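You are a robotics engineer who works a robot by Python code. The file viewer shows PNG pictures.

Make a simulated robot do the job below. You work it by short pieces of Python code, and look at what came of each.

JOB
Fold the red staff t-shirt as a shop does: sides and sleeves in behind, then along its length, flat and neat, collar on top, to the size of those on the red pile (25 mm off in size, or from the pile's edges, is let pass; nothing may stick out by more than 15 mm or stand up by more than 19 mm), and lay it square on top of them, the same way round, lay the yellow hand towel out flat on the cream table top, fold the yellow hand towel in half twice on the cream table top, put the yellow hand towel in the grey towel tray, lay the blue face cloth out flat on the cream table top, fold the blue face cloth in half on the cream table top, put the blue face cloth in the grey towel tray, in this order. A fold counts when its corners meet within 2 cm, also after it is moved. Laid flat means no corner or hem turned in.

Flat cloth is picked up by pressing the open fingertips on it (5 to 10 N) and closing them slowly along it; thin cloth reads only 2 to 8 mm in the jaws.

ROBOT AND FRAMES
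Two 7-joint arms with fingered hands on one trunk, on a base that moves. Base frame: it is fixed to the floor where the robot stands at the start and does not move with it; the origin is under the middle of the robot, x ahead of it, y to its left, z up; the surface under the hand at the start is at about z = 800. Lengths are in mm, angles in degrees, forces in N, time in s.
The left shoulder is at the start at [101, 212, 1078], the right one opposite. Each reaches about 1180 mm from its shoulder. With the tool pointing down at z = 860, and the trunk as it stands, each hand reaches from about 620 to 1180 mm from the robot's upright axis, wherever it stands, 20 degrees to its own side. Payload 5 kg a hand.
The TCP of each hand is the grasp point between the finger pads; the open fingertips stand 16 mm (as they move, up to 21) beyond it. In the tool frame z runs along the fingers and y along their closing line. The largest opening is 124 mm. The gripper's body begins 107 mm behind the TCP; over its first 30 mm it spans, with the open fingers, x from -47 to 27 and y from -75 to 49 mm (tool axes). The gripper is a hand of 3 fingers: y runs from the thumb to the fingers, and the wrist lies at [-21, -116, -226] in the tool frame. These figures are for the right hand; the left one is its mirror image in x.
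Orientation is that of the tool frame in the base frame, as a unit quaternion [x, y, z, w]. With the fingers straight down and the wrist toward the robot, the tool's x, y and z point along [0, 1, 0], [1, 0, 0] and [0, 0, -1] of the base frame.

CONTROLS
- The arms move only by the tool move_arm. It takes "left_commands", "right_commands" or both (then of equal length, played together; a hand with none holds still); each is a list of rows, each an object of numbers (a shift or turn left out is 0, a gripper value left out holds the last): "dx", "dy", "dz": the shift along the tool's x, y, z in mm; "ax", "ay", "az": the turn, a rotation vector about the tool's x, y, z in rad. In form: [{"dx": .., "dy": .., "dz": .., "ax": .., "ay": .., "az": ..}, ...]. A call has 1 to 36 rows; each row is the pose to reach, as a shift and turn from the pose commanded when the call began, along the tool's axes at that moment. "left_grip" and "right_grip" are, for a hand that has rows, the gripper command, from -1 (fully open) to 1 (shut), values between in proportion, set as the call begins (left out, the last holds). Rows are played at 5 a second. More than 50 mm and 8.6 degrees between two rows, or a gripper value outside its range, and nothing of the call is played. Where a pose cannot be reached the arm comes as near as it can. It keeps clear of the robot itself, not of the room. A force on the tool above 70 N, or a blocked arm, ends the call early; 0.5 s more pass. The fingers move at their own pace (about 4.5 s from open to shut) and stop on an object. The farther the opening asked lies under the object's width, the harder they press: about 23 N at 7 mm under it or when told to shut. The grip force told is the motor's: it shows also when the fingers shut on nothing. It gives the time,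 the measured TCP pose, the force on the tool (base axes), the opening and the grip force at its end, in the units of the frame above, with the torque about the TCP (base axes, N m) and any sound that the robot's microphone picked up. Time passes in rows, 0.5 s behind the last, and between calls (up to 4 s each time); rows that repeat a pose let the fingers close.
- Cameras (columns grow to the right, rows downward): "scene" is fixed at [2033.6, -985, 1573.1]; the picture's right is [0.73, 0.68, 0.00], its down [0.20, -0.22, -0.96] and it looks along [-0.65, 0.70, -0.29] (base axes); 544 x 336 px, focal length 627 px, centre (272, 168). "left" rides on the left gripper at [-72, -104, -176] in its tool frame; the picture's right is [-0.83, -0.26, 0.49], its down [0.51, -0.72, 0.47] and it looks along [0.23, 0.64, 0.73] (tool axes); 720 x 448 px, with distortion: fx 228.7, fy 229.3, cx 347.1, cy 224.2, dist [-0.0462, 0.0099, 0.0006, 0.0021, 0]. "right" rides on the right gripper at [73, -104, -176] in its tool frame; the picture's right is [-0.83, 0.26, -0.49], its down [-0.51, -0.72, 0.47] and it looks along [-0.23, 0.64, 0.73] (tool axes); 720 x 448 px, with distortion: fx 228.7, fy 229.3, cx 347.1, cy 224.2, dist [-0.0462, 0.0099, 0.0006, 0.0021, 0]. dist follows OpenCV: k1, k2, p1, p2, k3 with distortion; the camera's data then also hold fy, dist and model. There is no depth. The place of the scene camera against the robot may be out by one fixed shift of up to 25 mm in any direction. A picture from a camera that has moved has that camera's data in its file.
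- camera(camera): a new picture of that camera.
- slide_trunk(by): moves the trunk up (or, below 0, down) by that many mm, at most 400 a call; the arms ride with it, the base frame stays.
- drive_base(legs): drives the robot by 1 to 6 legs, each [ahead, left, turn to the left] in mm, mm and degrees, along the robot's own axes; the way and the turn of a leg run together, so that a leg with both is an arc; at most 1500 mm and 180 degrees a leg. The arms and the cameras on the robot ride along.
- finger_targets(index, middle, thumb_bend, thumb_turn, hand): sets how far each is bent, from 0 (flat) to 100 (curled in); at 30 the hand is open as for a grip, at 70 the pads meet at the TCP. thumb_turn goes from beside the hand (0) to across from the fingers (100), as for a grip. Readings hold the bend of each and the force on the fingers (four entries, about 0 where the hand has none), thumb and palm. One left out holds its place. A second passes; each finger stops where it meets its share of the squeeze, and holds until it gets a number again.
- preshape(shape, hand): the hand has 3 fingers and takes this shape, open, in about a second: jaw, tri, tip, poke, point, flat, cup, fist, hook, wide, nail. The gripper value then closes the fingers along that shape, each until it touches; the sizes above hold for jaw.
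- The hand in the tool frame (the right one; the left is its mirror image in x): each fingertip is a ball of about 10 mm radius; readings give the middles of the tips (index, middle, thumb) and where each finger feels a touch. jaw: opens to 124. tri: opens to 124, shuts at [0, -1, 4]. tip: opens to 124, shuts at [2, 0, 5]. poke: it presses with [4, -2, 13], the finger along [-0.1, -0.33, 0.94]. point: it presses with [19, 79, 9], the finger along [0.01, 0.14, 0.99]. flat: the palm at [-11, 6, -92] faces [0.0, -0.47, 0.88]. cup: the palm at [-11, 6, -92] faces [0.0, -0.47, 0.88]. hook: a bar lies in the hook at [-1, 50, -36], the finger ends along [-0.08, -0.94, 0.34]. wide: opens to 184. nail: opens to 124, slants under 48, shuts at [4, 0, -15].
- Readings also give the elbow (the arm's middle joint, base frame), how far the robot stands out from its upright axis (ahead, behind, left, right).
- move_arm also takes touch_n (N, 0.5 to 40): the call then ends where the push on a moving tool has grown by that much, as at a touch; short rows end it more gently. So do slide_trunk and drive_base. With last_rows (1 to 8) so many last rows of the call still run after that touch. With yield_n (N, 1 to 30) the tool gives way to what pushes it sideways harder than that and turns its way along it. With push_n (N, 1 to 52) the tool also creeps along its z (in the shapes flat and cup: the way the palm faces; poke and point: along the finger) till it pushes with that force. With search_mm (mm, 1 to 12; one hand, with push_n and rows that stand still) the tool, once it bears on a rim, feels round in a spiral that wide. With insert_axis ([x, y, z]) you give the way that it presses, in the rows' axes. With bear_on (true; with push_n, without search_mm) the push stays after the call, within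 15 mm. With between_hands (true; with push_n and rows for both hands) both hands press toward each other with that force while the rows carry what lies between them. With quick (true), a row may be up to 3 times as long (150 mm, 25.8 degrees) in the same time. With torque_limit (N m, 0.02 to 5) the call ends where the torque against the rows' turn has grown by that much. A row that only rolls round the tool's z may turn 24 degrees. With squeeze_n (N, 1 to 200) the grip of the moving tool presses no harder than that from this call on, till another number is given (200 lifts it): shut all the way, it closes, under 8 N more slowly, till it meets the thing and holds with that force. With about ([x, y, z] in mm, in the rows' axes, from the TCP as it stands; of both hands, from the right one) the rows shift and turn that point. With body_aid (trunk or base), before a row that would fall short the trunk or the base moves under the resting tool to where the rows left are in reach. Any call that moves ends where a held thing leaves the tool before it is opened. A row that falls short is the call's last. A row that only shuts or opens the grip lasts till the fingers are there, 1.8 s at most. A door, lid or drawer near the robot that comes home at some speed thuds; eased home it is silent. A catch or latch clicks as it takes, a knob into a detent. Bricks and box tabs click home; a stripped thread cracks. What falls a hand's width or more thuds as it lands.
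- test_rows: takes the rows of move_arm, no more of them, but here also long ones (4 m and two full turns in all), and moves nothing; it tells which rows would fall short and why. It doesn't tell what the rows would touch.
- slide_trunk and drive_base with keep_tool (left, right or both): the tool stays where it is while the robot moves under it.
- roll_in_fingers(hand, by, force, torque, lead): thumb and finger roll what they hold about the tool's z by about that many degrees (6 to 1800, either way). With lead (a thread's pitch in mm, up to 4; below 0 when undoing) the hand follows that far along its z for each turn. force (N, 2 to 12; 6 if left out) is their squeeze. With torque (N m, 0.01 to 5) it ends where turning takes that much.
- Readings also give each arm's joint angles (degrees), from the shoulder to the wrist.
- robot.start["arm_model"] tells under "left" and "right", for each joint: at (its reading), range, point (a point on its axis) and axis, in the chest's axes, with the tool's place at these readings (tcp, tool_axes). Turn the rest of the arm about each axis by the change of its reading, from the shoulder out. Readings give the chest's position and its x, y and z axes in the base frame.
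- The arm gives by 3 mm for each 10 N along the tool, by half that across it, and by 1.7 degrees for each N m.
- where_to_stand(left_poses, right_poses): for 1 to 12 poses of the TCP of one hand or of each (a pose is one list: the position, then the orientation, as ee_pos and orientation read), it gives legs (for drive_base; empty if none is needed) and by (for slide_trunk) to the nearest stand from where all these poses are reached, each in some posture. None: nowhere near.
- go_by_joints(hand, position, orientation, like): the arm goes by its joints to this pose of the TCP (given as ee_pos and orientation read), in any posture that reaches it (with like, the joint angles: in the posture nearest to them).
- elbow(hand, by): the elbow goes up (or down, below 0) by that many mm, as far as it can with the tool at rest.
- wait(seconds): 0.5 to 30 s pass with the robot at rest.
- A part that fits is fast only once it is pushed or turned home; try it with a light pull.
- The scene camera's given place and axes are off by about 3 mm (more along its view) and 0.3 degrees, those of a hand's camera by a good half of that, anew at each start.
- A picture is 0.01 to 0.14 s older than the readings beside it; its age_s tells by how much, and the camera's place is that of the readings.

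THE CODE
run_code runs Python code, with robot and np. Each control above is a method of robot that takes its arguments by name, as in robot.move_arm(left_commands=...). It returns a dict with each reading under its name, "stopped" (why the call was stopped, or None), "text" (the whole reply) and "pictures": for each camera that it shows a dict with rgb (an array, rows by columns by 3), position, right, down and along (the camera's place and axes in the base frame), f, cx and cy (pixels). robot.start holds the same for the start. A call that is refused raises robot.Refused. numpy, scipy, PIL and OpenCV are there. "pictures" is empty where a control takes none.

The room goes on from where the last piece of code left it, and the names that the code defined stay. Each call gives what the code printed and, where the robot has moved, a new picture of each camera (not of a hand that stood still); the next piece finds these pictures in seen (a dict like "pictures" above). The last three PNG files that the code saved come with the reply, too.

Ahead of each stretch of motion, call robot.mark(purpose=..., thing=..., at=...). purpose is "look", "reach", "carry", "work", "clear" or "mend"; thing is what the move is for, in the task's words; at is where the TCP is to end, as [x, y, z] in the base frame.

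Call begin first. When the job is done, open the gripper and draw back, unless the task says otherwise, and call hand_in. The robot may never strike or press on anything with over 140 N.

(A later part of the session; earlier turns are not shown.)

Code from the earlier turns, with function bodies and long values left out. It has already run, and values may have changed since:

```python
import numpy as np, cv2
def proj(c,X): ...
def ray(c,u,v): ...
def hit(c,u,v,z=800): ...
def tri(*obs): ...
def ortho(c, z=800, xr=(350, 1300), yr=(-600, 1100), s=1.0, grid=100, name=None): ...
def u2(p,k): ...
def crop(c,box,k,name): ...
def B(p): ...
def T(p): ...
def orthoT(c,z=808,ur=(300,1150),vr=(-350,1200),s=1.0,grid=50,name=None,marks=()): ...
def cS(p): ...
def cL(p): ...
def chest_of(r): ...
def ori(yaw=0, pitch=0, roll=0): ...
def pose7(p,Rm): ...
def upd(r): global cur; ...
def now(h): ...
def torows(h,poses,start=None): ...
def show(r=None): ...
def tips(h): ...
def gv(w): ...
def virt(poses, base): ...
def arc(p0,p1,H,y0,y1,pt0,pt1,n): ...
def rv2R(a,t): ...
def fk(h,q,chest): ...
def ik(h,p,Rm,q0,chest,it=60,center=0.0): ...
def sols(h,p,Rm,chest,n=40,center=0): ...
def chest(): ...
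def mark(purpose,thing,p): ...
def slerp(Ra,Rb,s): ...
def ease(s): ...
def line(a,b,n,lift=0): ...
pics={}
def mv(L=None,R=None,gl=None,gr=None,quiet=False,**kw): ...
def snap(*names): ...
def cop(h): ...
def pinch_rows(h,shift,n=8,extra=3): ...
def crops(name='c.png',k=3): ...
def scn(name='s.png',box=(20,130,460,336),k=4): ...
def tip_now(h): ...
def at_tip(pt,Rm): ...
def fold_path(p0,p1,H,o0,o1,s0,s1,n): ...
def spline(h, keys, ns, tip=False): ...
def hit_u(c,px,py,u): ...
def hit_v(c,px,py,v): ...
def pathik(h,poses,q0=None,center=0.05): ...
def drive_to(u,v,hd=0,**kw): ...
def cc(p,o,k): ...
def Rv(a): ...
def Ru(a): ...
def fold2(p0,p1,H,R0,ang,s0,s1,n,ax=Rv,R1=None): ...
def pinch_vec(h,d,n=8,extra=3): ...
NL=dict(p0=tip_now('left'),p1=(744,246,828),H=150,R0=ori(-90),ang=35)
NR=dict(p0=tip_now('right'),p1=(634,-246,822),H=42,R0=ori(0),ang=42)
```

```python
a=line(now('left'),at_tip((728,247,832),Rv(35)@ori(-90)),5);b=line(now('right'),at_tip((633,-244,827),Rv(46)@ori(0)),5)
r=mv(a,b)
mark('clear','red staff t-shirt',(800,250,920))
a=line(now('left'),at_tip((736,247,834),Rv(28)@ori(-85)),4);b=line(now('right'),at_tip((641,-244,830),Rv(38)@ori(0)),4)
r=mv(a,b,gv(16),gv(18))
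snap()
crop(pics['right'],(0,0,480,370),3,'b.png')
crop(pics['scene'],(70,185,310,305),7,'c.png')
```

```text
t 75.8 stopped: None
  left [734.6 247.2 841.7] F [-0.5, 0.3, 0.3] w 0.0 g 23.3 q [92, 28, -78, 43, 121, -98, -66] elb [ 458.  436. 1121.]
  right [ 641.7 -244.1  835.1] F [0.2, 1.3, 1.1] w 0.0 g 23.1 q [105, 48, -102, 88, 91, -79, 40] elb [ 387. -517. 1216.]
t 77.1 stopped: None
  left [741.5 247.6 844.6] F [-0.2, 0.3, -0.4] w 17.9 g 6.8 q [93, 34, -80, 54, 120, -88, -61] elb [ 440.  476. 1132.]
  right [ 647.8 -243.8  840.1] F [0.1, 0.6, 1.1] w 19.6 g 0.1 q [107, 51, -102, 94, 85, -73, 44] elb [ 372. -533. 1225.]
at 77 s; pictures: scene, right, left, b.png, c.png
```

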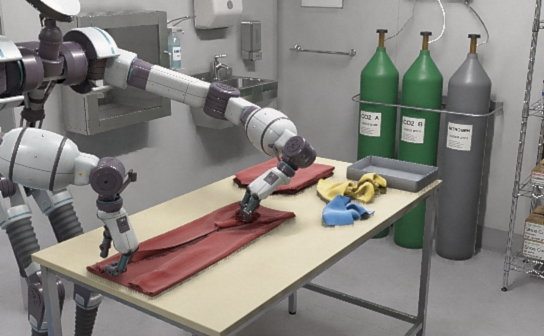

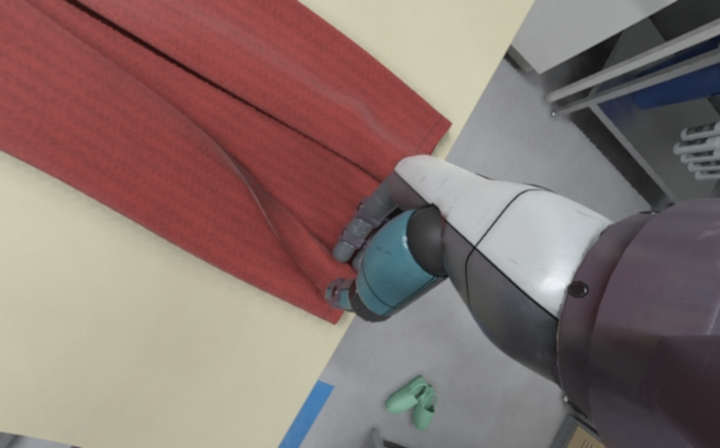

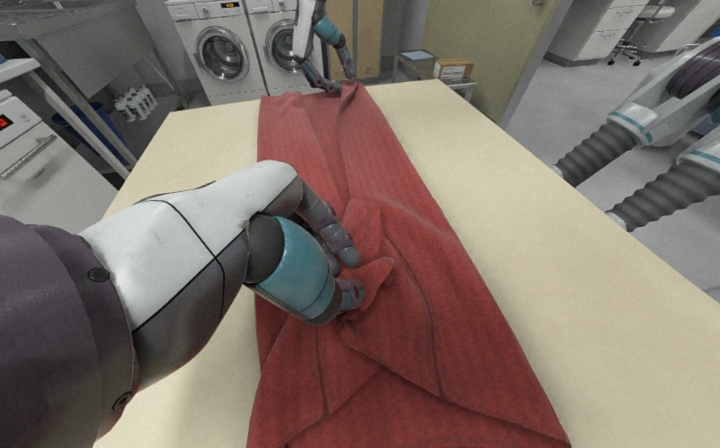

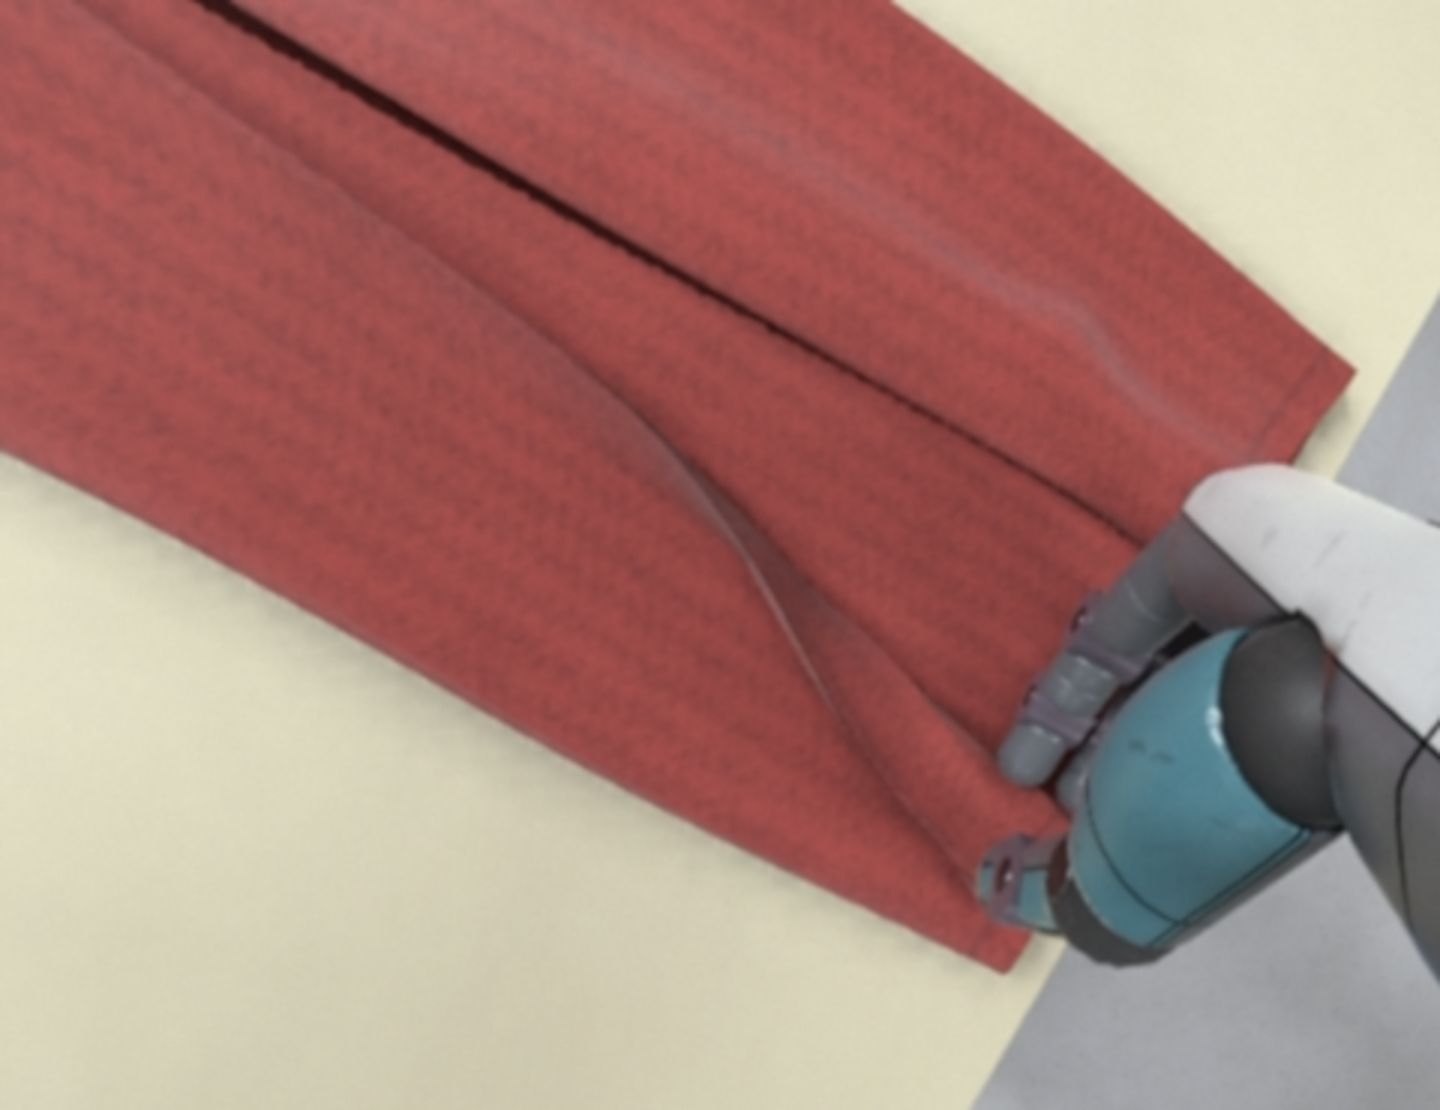

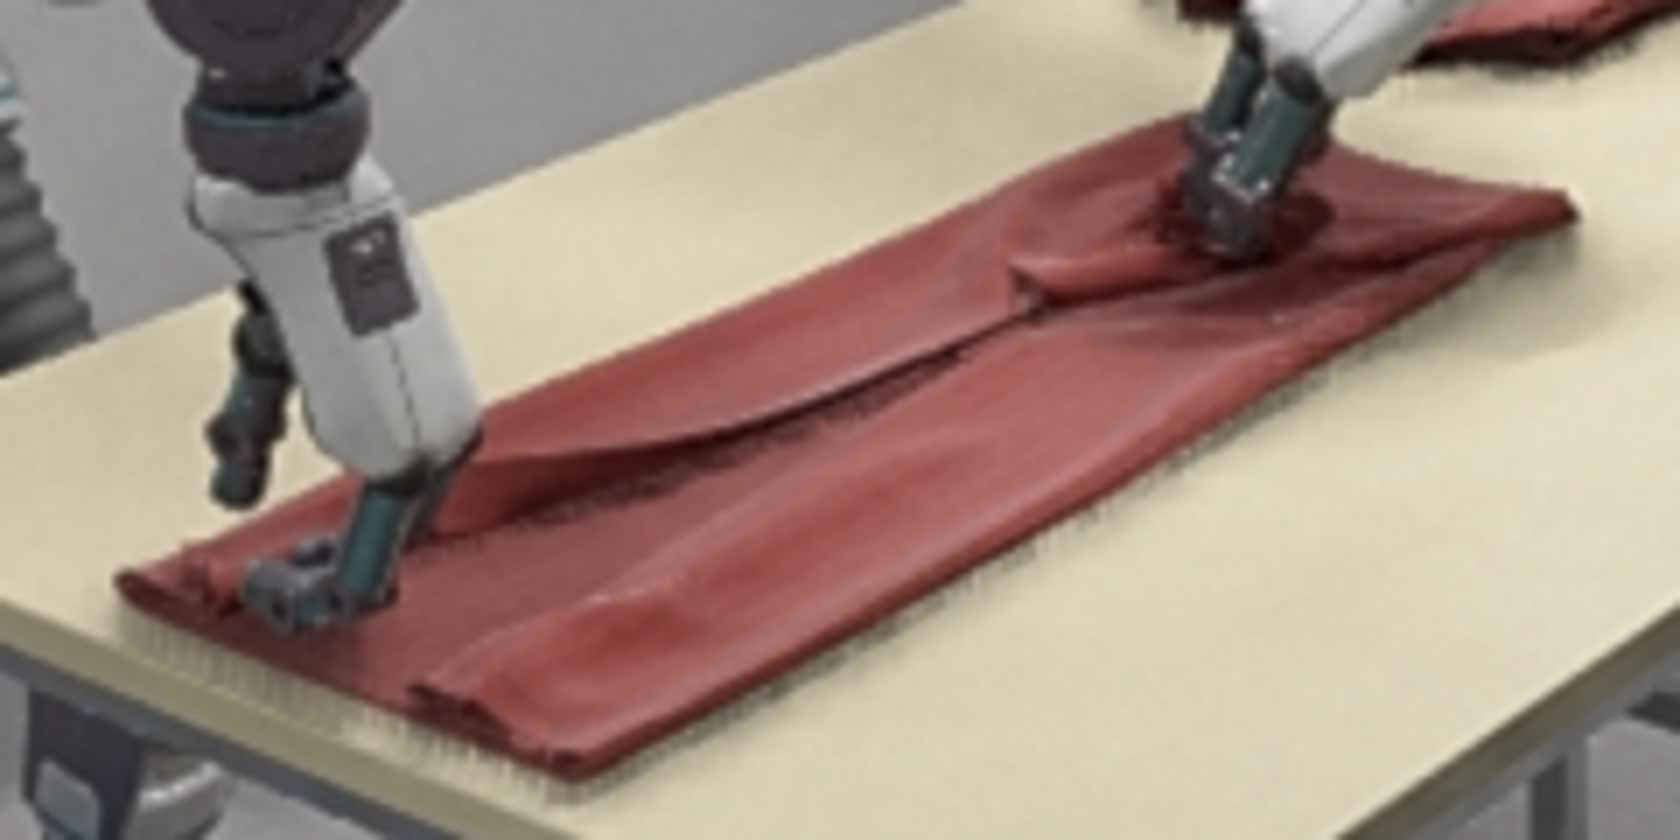

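```python
crop(pics['left'],(240,170,560,448),4,'a.png')
orthoT(pics['left'],z=825,ur=(560,880),vr=(80,400),s=3.2,name='b.png',marks=tips('left'))
crop(pics['scene'],(200,190,305,240),14,'c.png')
print(tips('left').round(0),T(pics['left']['position']))
```

```text
[[733. 230. 843.]
 [754. 231. 834.]
 [738. 266. 843.]] [ 754.01306455  345.21926146 1038.7       ]
at 77 s; pictures: a.png, b.png, c.png
```

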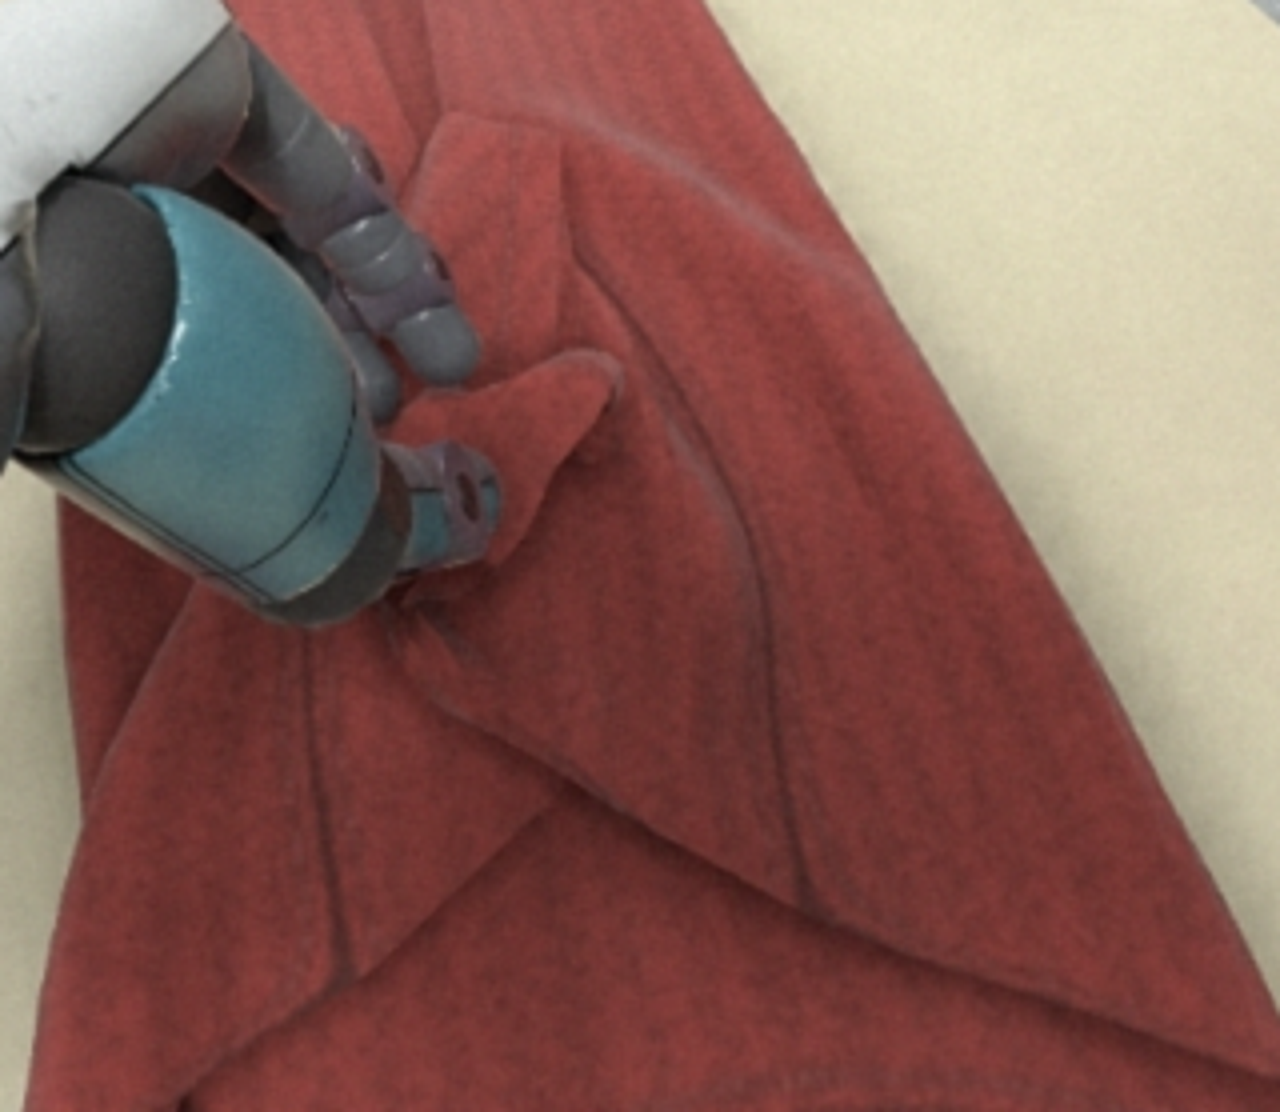

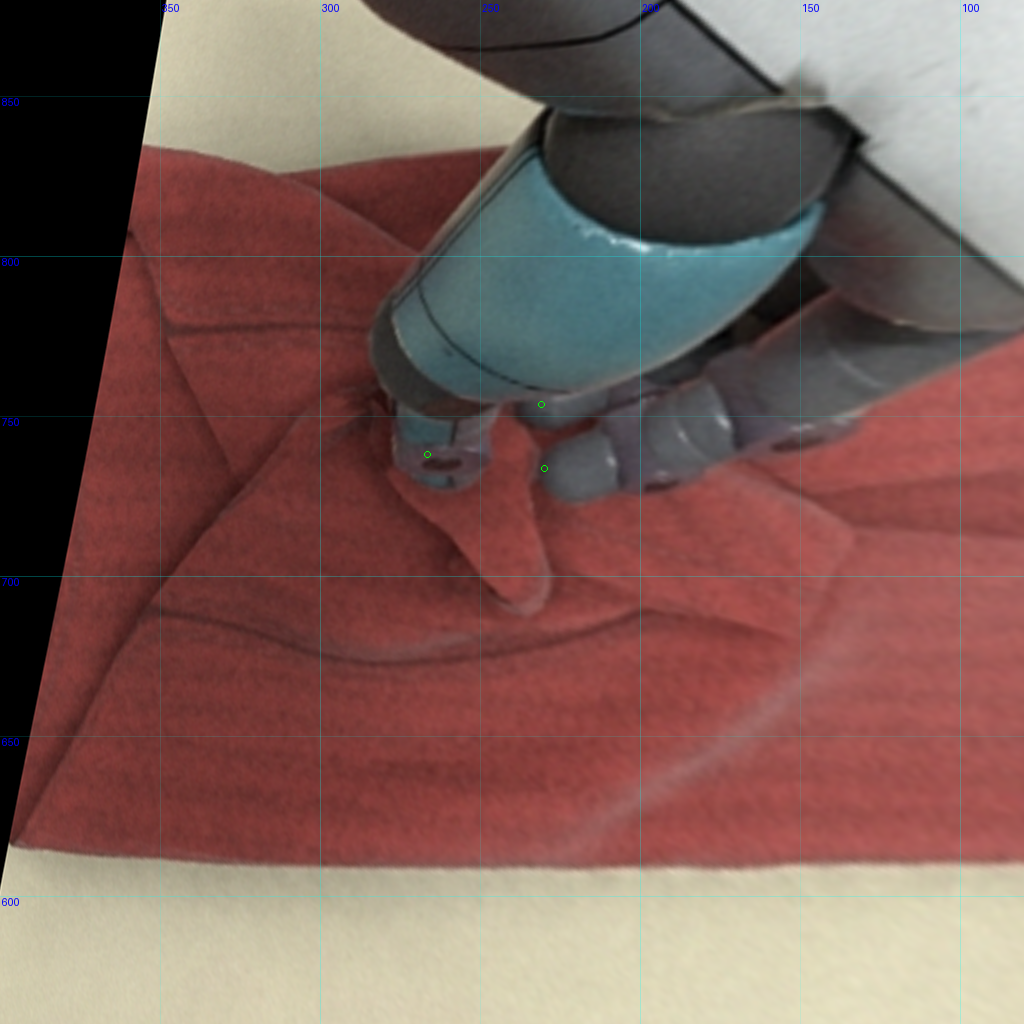

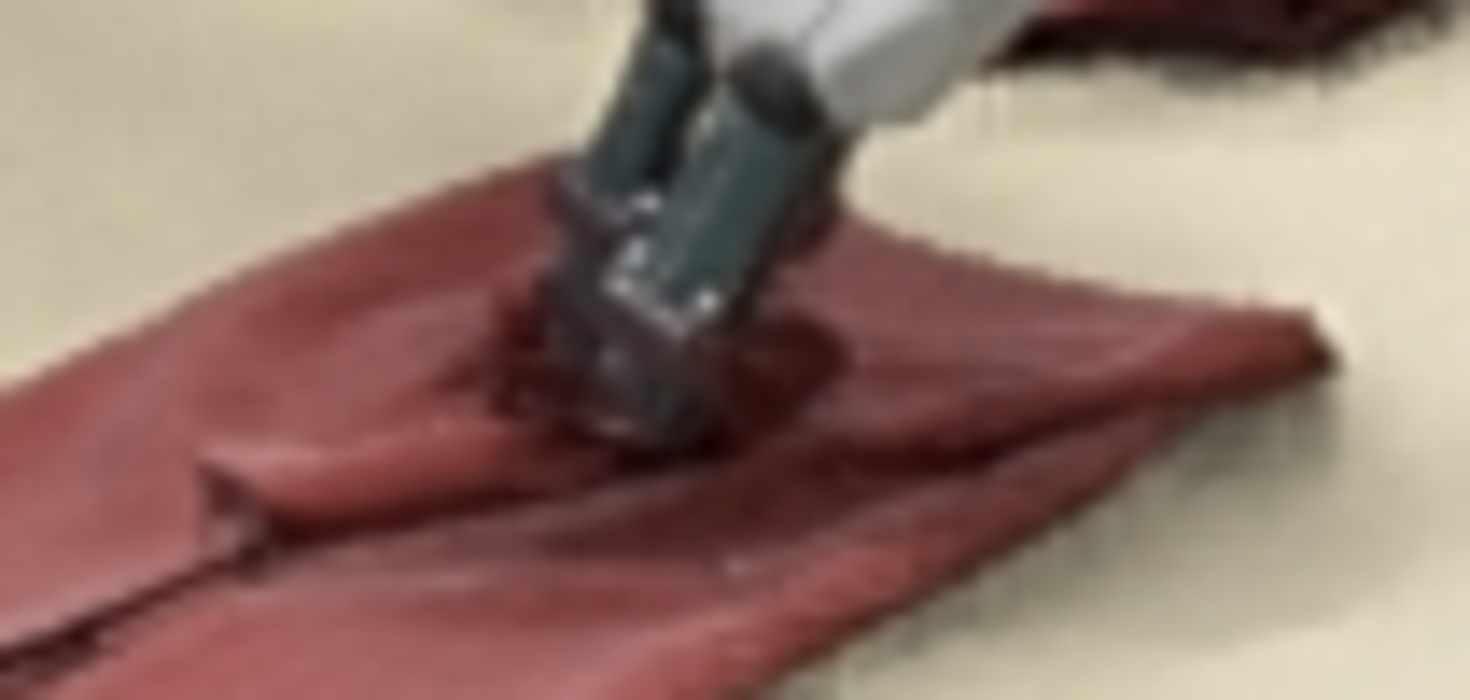

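```python
L,S=pics['left'],pics['scene']
for k,(a,b) in {'tip':((610,365),(500,290)),'lowcorner':((562,135),(205,462)),'pit':((445,112),(265,530)),'topkink':((400,640),(845,350))}.items():
    X,e=tri((L,*cc(a,(240,170),4)),(S,*cc(b,(200,190),14))); print(k,T(X).round(0),e)
print([( (proj(S,B(t))-[200,190]+.5)*14).round(0) for t in tips('left')])
print([( (proj(L,B(t))-[240,170]+.5)*4).round(0) for t in tips('left')])
```

```text
tip [691. 240. 842.] [np.float64(4.9), np.float64(4.9)]
lowcorner [677. 150. 826.] [np.float64(3.3), np.float64(3.3)]
pit [712. 130. 825.] [np.float64(3.3), np.float64(3.3)]
topkink [753. 290. 828.] [np.float64(4.0), np.float64(4.0)]
[array([636., 350.]), array([708., 407.]), array([749., 309.])]
[array([447., 344.]), array([369., 380.]), array([459., 488.])]
at 77 s; pictures: none, as the robot has not moved
```

```python
mark('mend','red staff t-shirt, turned-back cuff and side edge',(820,255,845))
a=line(now('left'),((714,247,842),Rv(12)@ori(-95)),7)
b=spline('right',[((634,-244,846),ori(0,-12)),((621,-244,834),ori(0,10))],[4,3])
r=mv(a,b,gv(26),gv(18))
snap('left'); crop(pics['left'],(240,170,560,448),3,'a.png')
b=spline('right',[((655,-244,829),ori(0,12)),((722,-244,829),ori(0,12)),((735,-225,930),ori(0,0))],[3,5,5])
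r=mv([now('left')]*13,b,1,None)
snap()
crop(pics['left'],(240,170,560,448),3,'b.png')
crop(pics['scene'],(70,185,310,305),7,'c.png')
```

```text
Traceback (most recent call last):
  File "code37", line 5, in <module>
    r=mv(a,b,gv(26),gv(18))
  File "code9", line 17, in mv
    r=upd(robot.move_arm(**kw)); pics.update(r['pictures'])
          ~~~~~~~~~~~~~~^^^^^^
Refused: row 3 steps farther than a row can; nothing moved
at 77 s; pictures: scene
```

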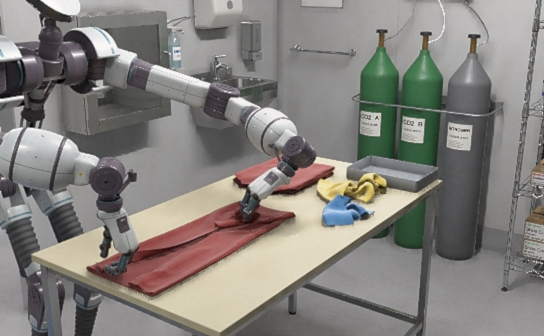

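```python
a=line(now('left'),((714,247,842),Rv(12)@ori(-95)),9)
b=spline('right',[((634,-244,846),ori(0,-12)),((621,-244,834),ori(0,10))],[5,4])
r=mv(a,b,gv(26),gv(18))
snap('left'); crop(pics['left'],(240,170,560,448),3,'a.png')
b=spline('right',[((655,-244,829),ori(0,12)),((722,-244,829),ori(0,12)),((735,-225,930),ori(0,0))],[3,5,5])
r=mv([now('left')]*13,b,1,None)
snap()
crop(pics['left'],(240,170,560,448),3,'b.png')
crop(pics['scene'],(70,185,310,305),7,'c.png')
```

```text
t 79.8 stopped: None
  left [713.7 246.4 841.7] F [0.2, 0.3, -0.2] w 24.1 g 0.1 q [90, 43, -76, 73, 114, -78, -69] elb [ 394.  541. 1129.]
  right [ 621.1 -243.5  834.2] F [0.1, -0.1, 0.4] w 19.6 g 0.2 q [96, 68, -104, 125, 14, -56, 87] elb [ 247. -614. 1199.]
t 83.0 stopped: None
  left [713.8 246.  841.9] F [-0.3, 0.2, -0.2] w 0.0 g 22.9 q [90, 43, -76, 73, 114, -78, -69] elb [ 394.  540. 1129.]
  right [ 735.2 -225.3  929.6] F [-0.1, 0.0, 0.4] w 19.6 g 0.0 q [111, 58, -102, 110, 50, -59, 66] elb [ 332. -568. 1254.]
at 83 s; pictures: scene, right, left, a.png, b.png, c.png
```

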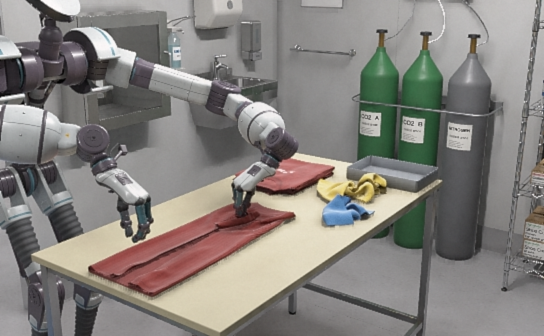

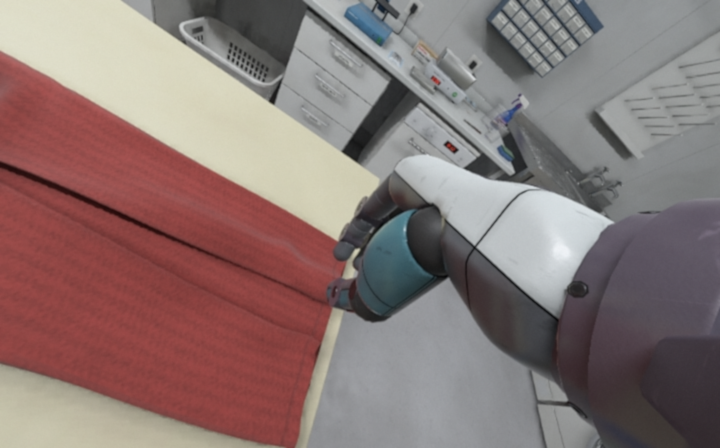

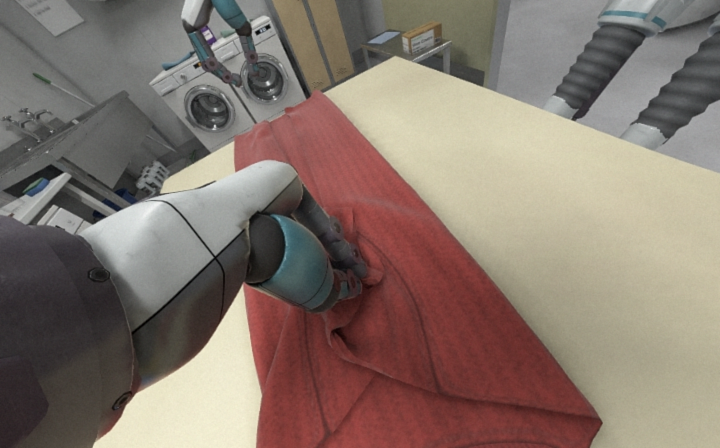

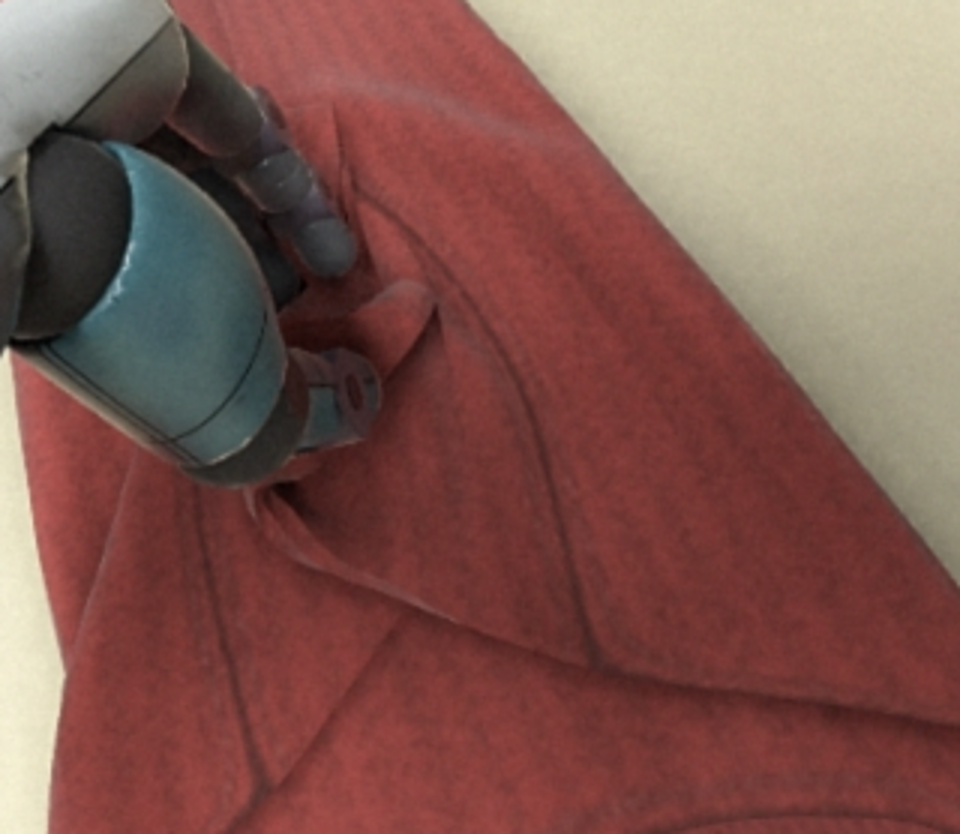

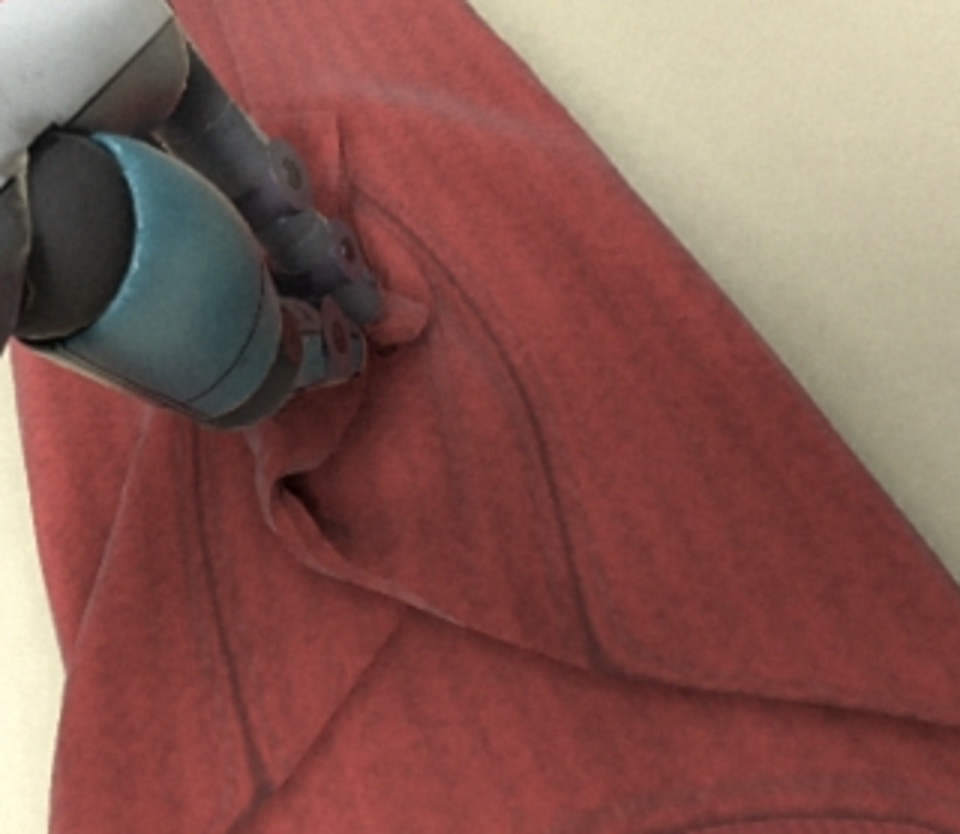

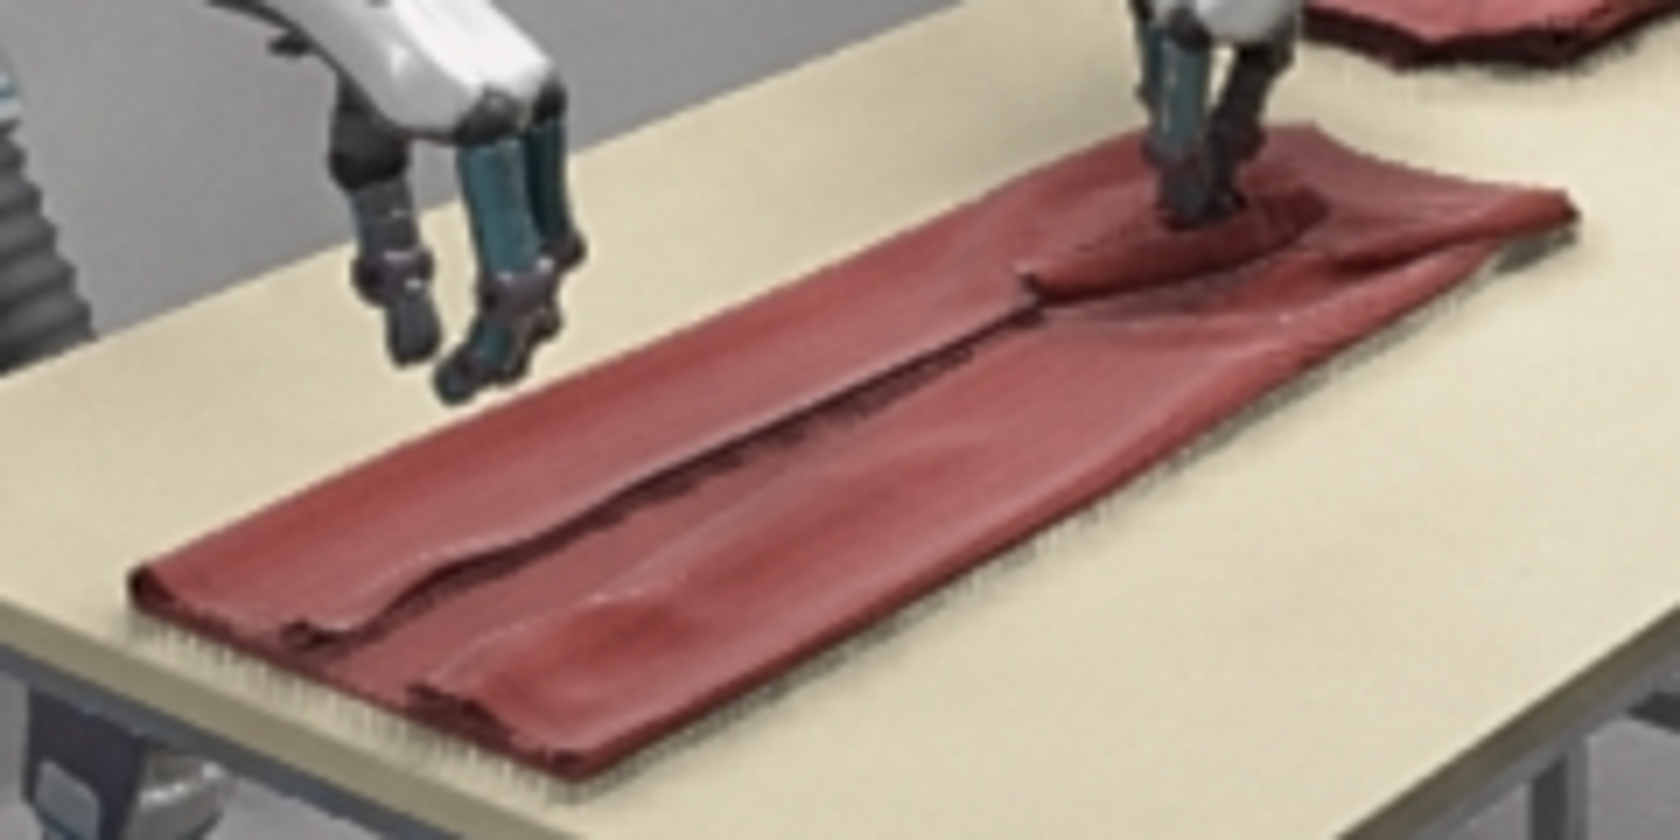

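```python
a=spline('left',[at_tip((715,254,905),Rv(5)@ori(-90)),at_tip((665,258,985),Rv(0)@ori(-90)),at_tip((580,258,1008),Rv(0)@ori(-90))],[4,5,5])
b=spline('right',[((640,-120,1000),ori(10,0))],[14])
r=mv(a,b)
snap(); scn()
orthoT(pics['left'],z=812,ur=(450,950),vr=(-330,480),s=1.7,name='a.png',marks=tips('left'))
orthoT(pics['right'],z=810,ur=(450,950),vr=(-330,480),s=1.7,name='b.png',marks=tips('right'))
```

```text
t 86.6 stopped: None
  left [ 580.2  258.6 1019.9] F [0.0, -0.2, -0.8] w 0.0 g 22.7 q [96, 66, -72, 113, 111, -68, -49] elb [ 265.  664. 1216.]
  right [ 640.5 -120.7  999.2] F [0.2, 0.0, 0.5] w 19.6 g 0.1 q [116, 56, -99, 126, 52, -67, 69] elb [ 343. -560. 1277.]
at 87 s; pictures: scene, right, left, s.png, a.png, b.png
```

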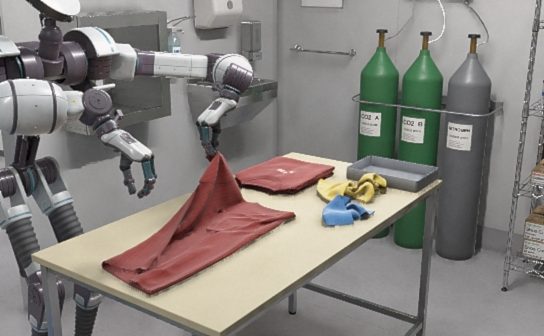

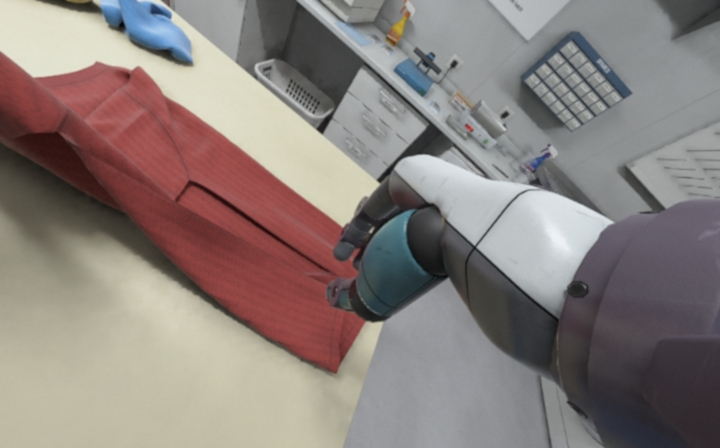

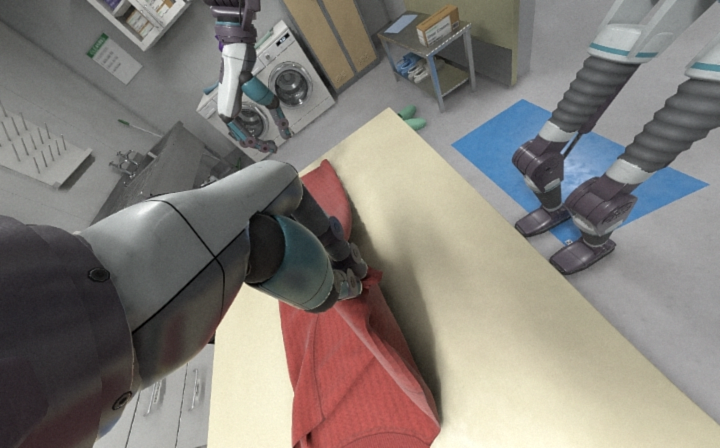

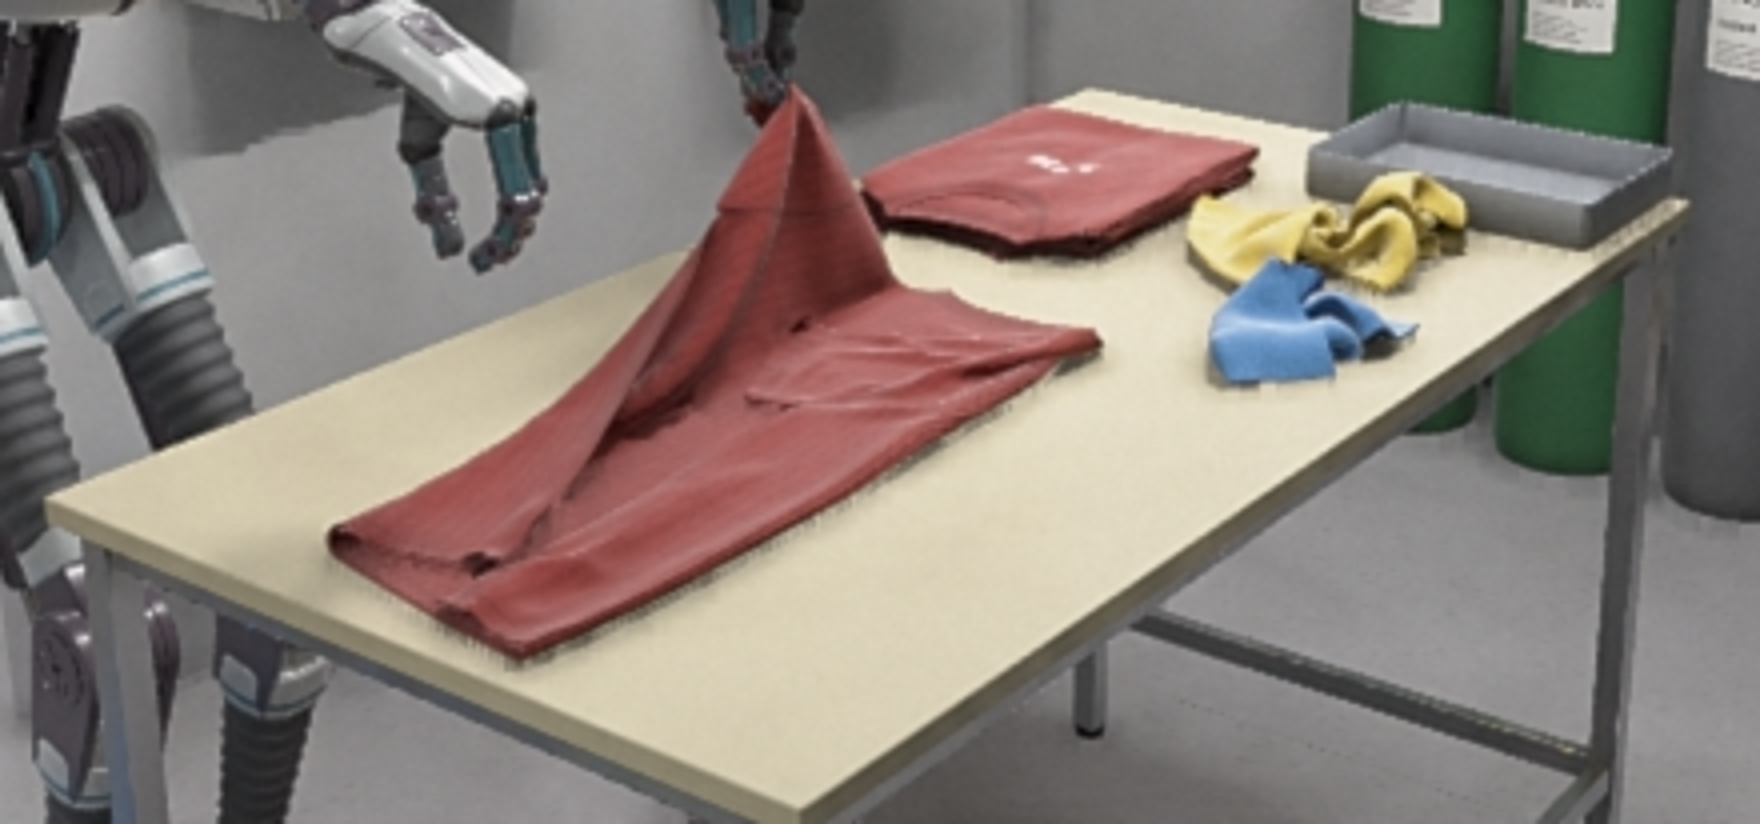

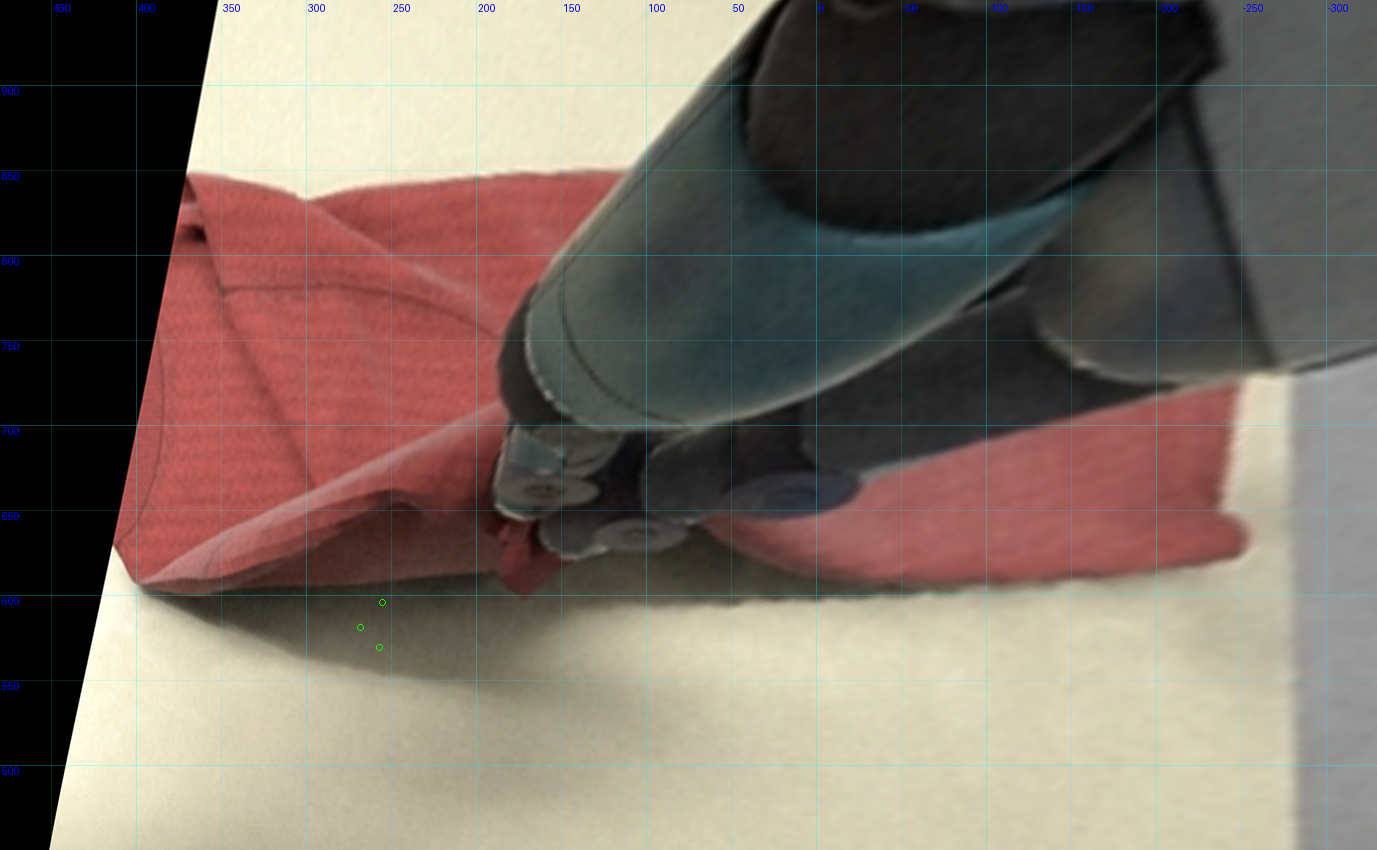

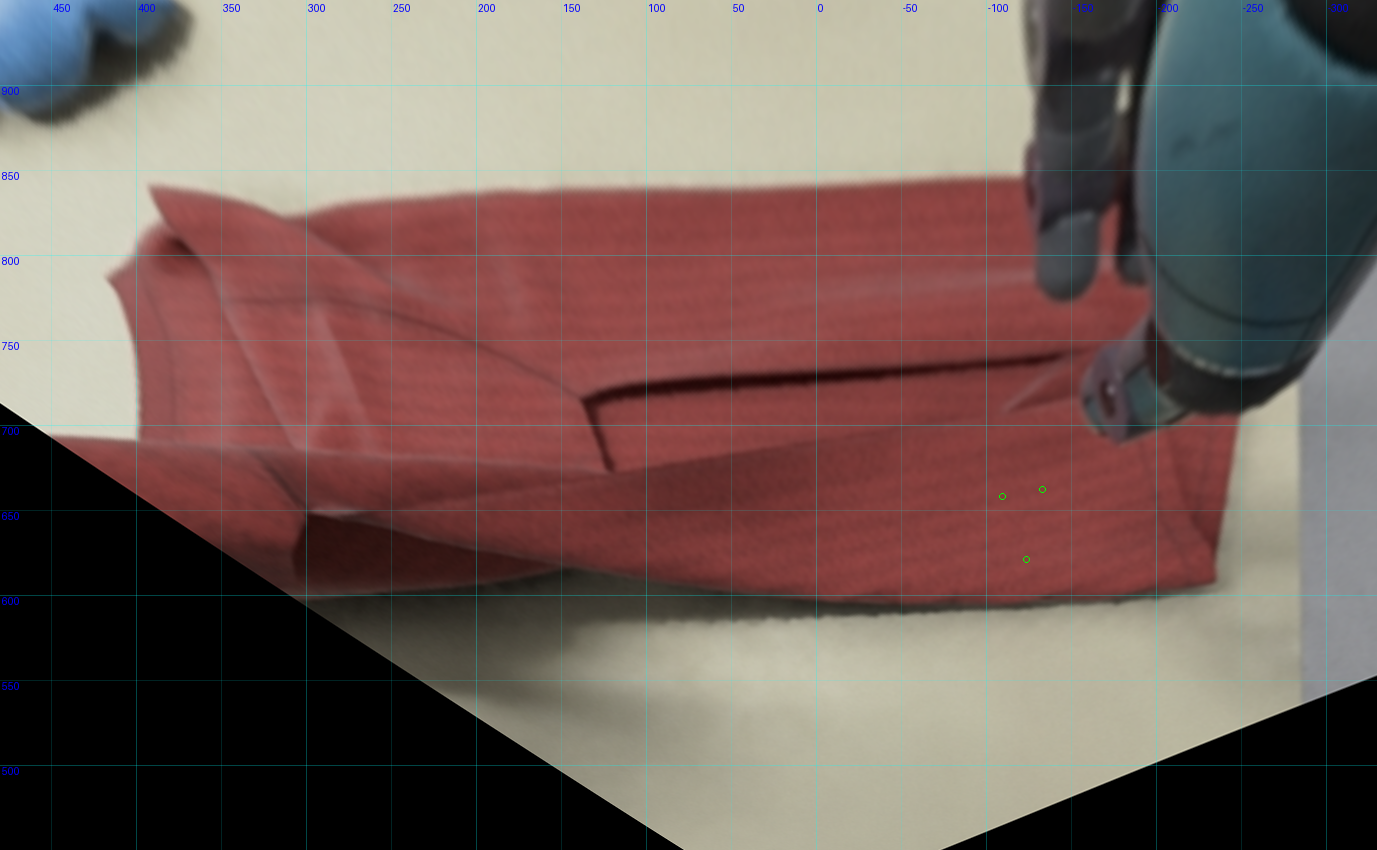

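```python
crop(pics['scene'],(90,225,210,305),12,'a.png')
crop(pics['right'],(230,200,420,390),6,'b.png')
orthoT(pics['scene'],z=812,ur=(550,900),vr=(-330,100),s=2.5,name='c.png')
```

```text
at 87 s; pictures: a.png, b.png, c.png
```

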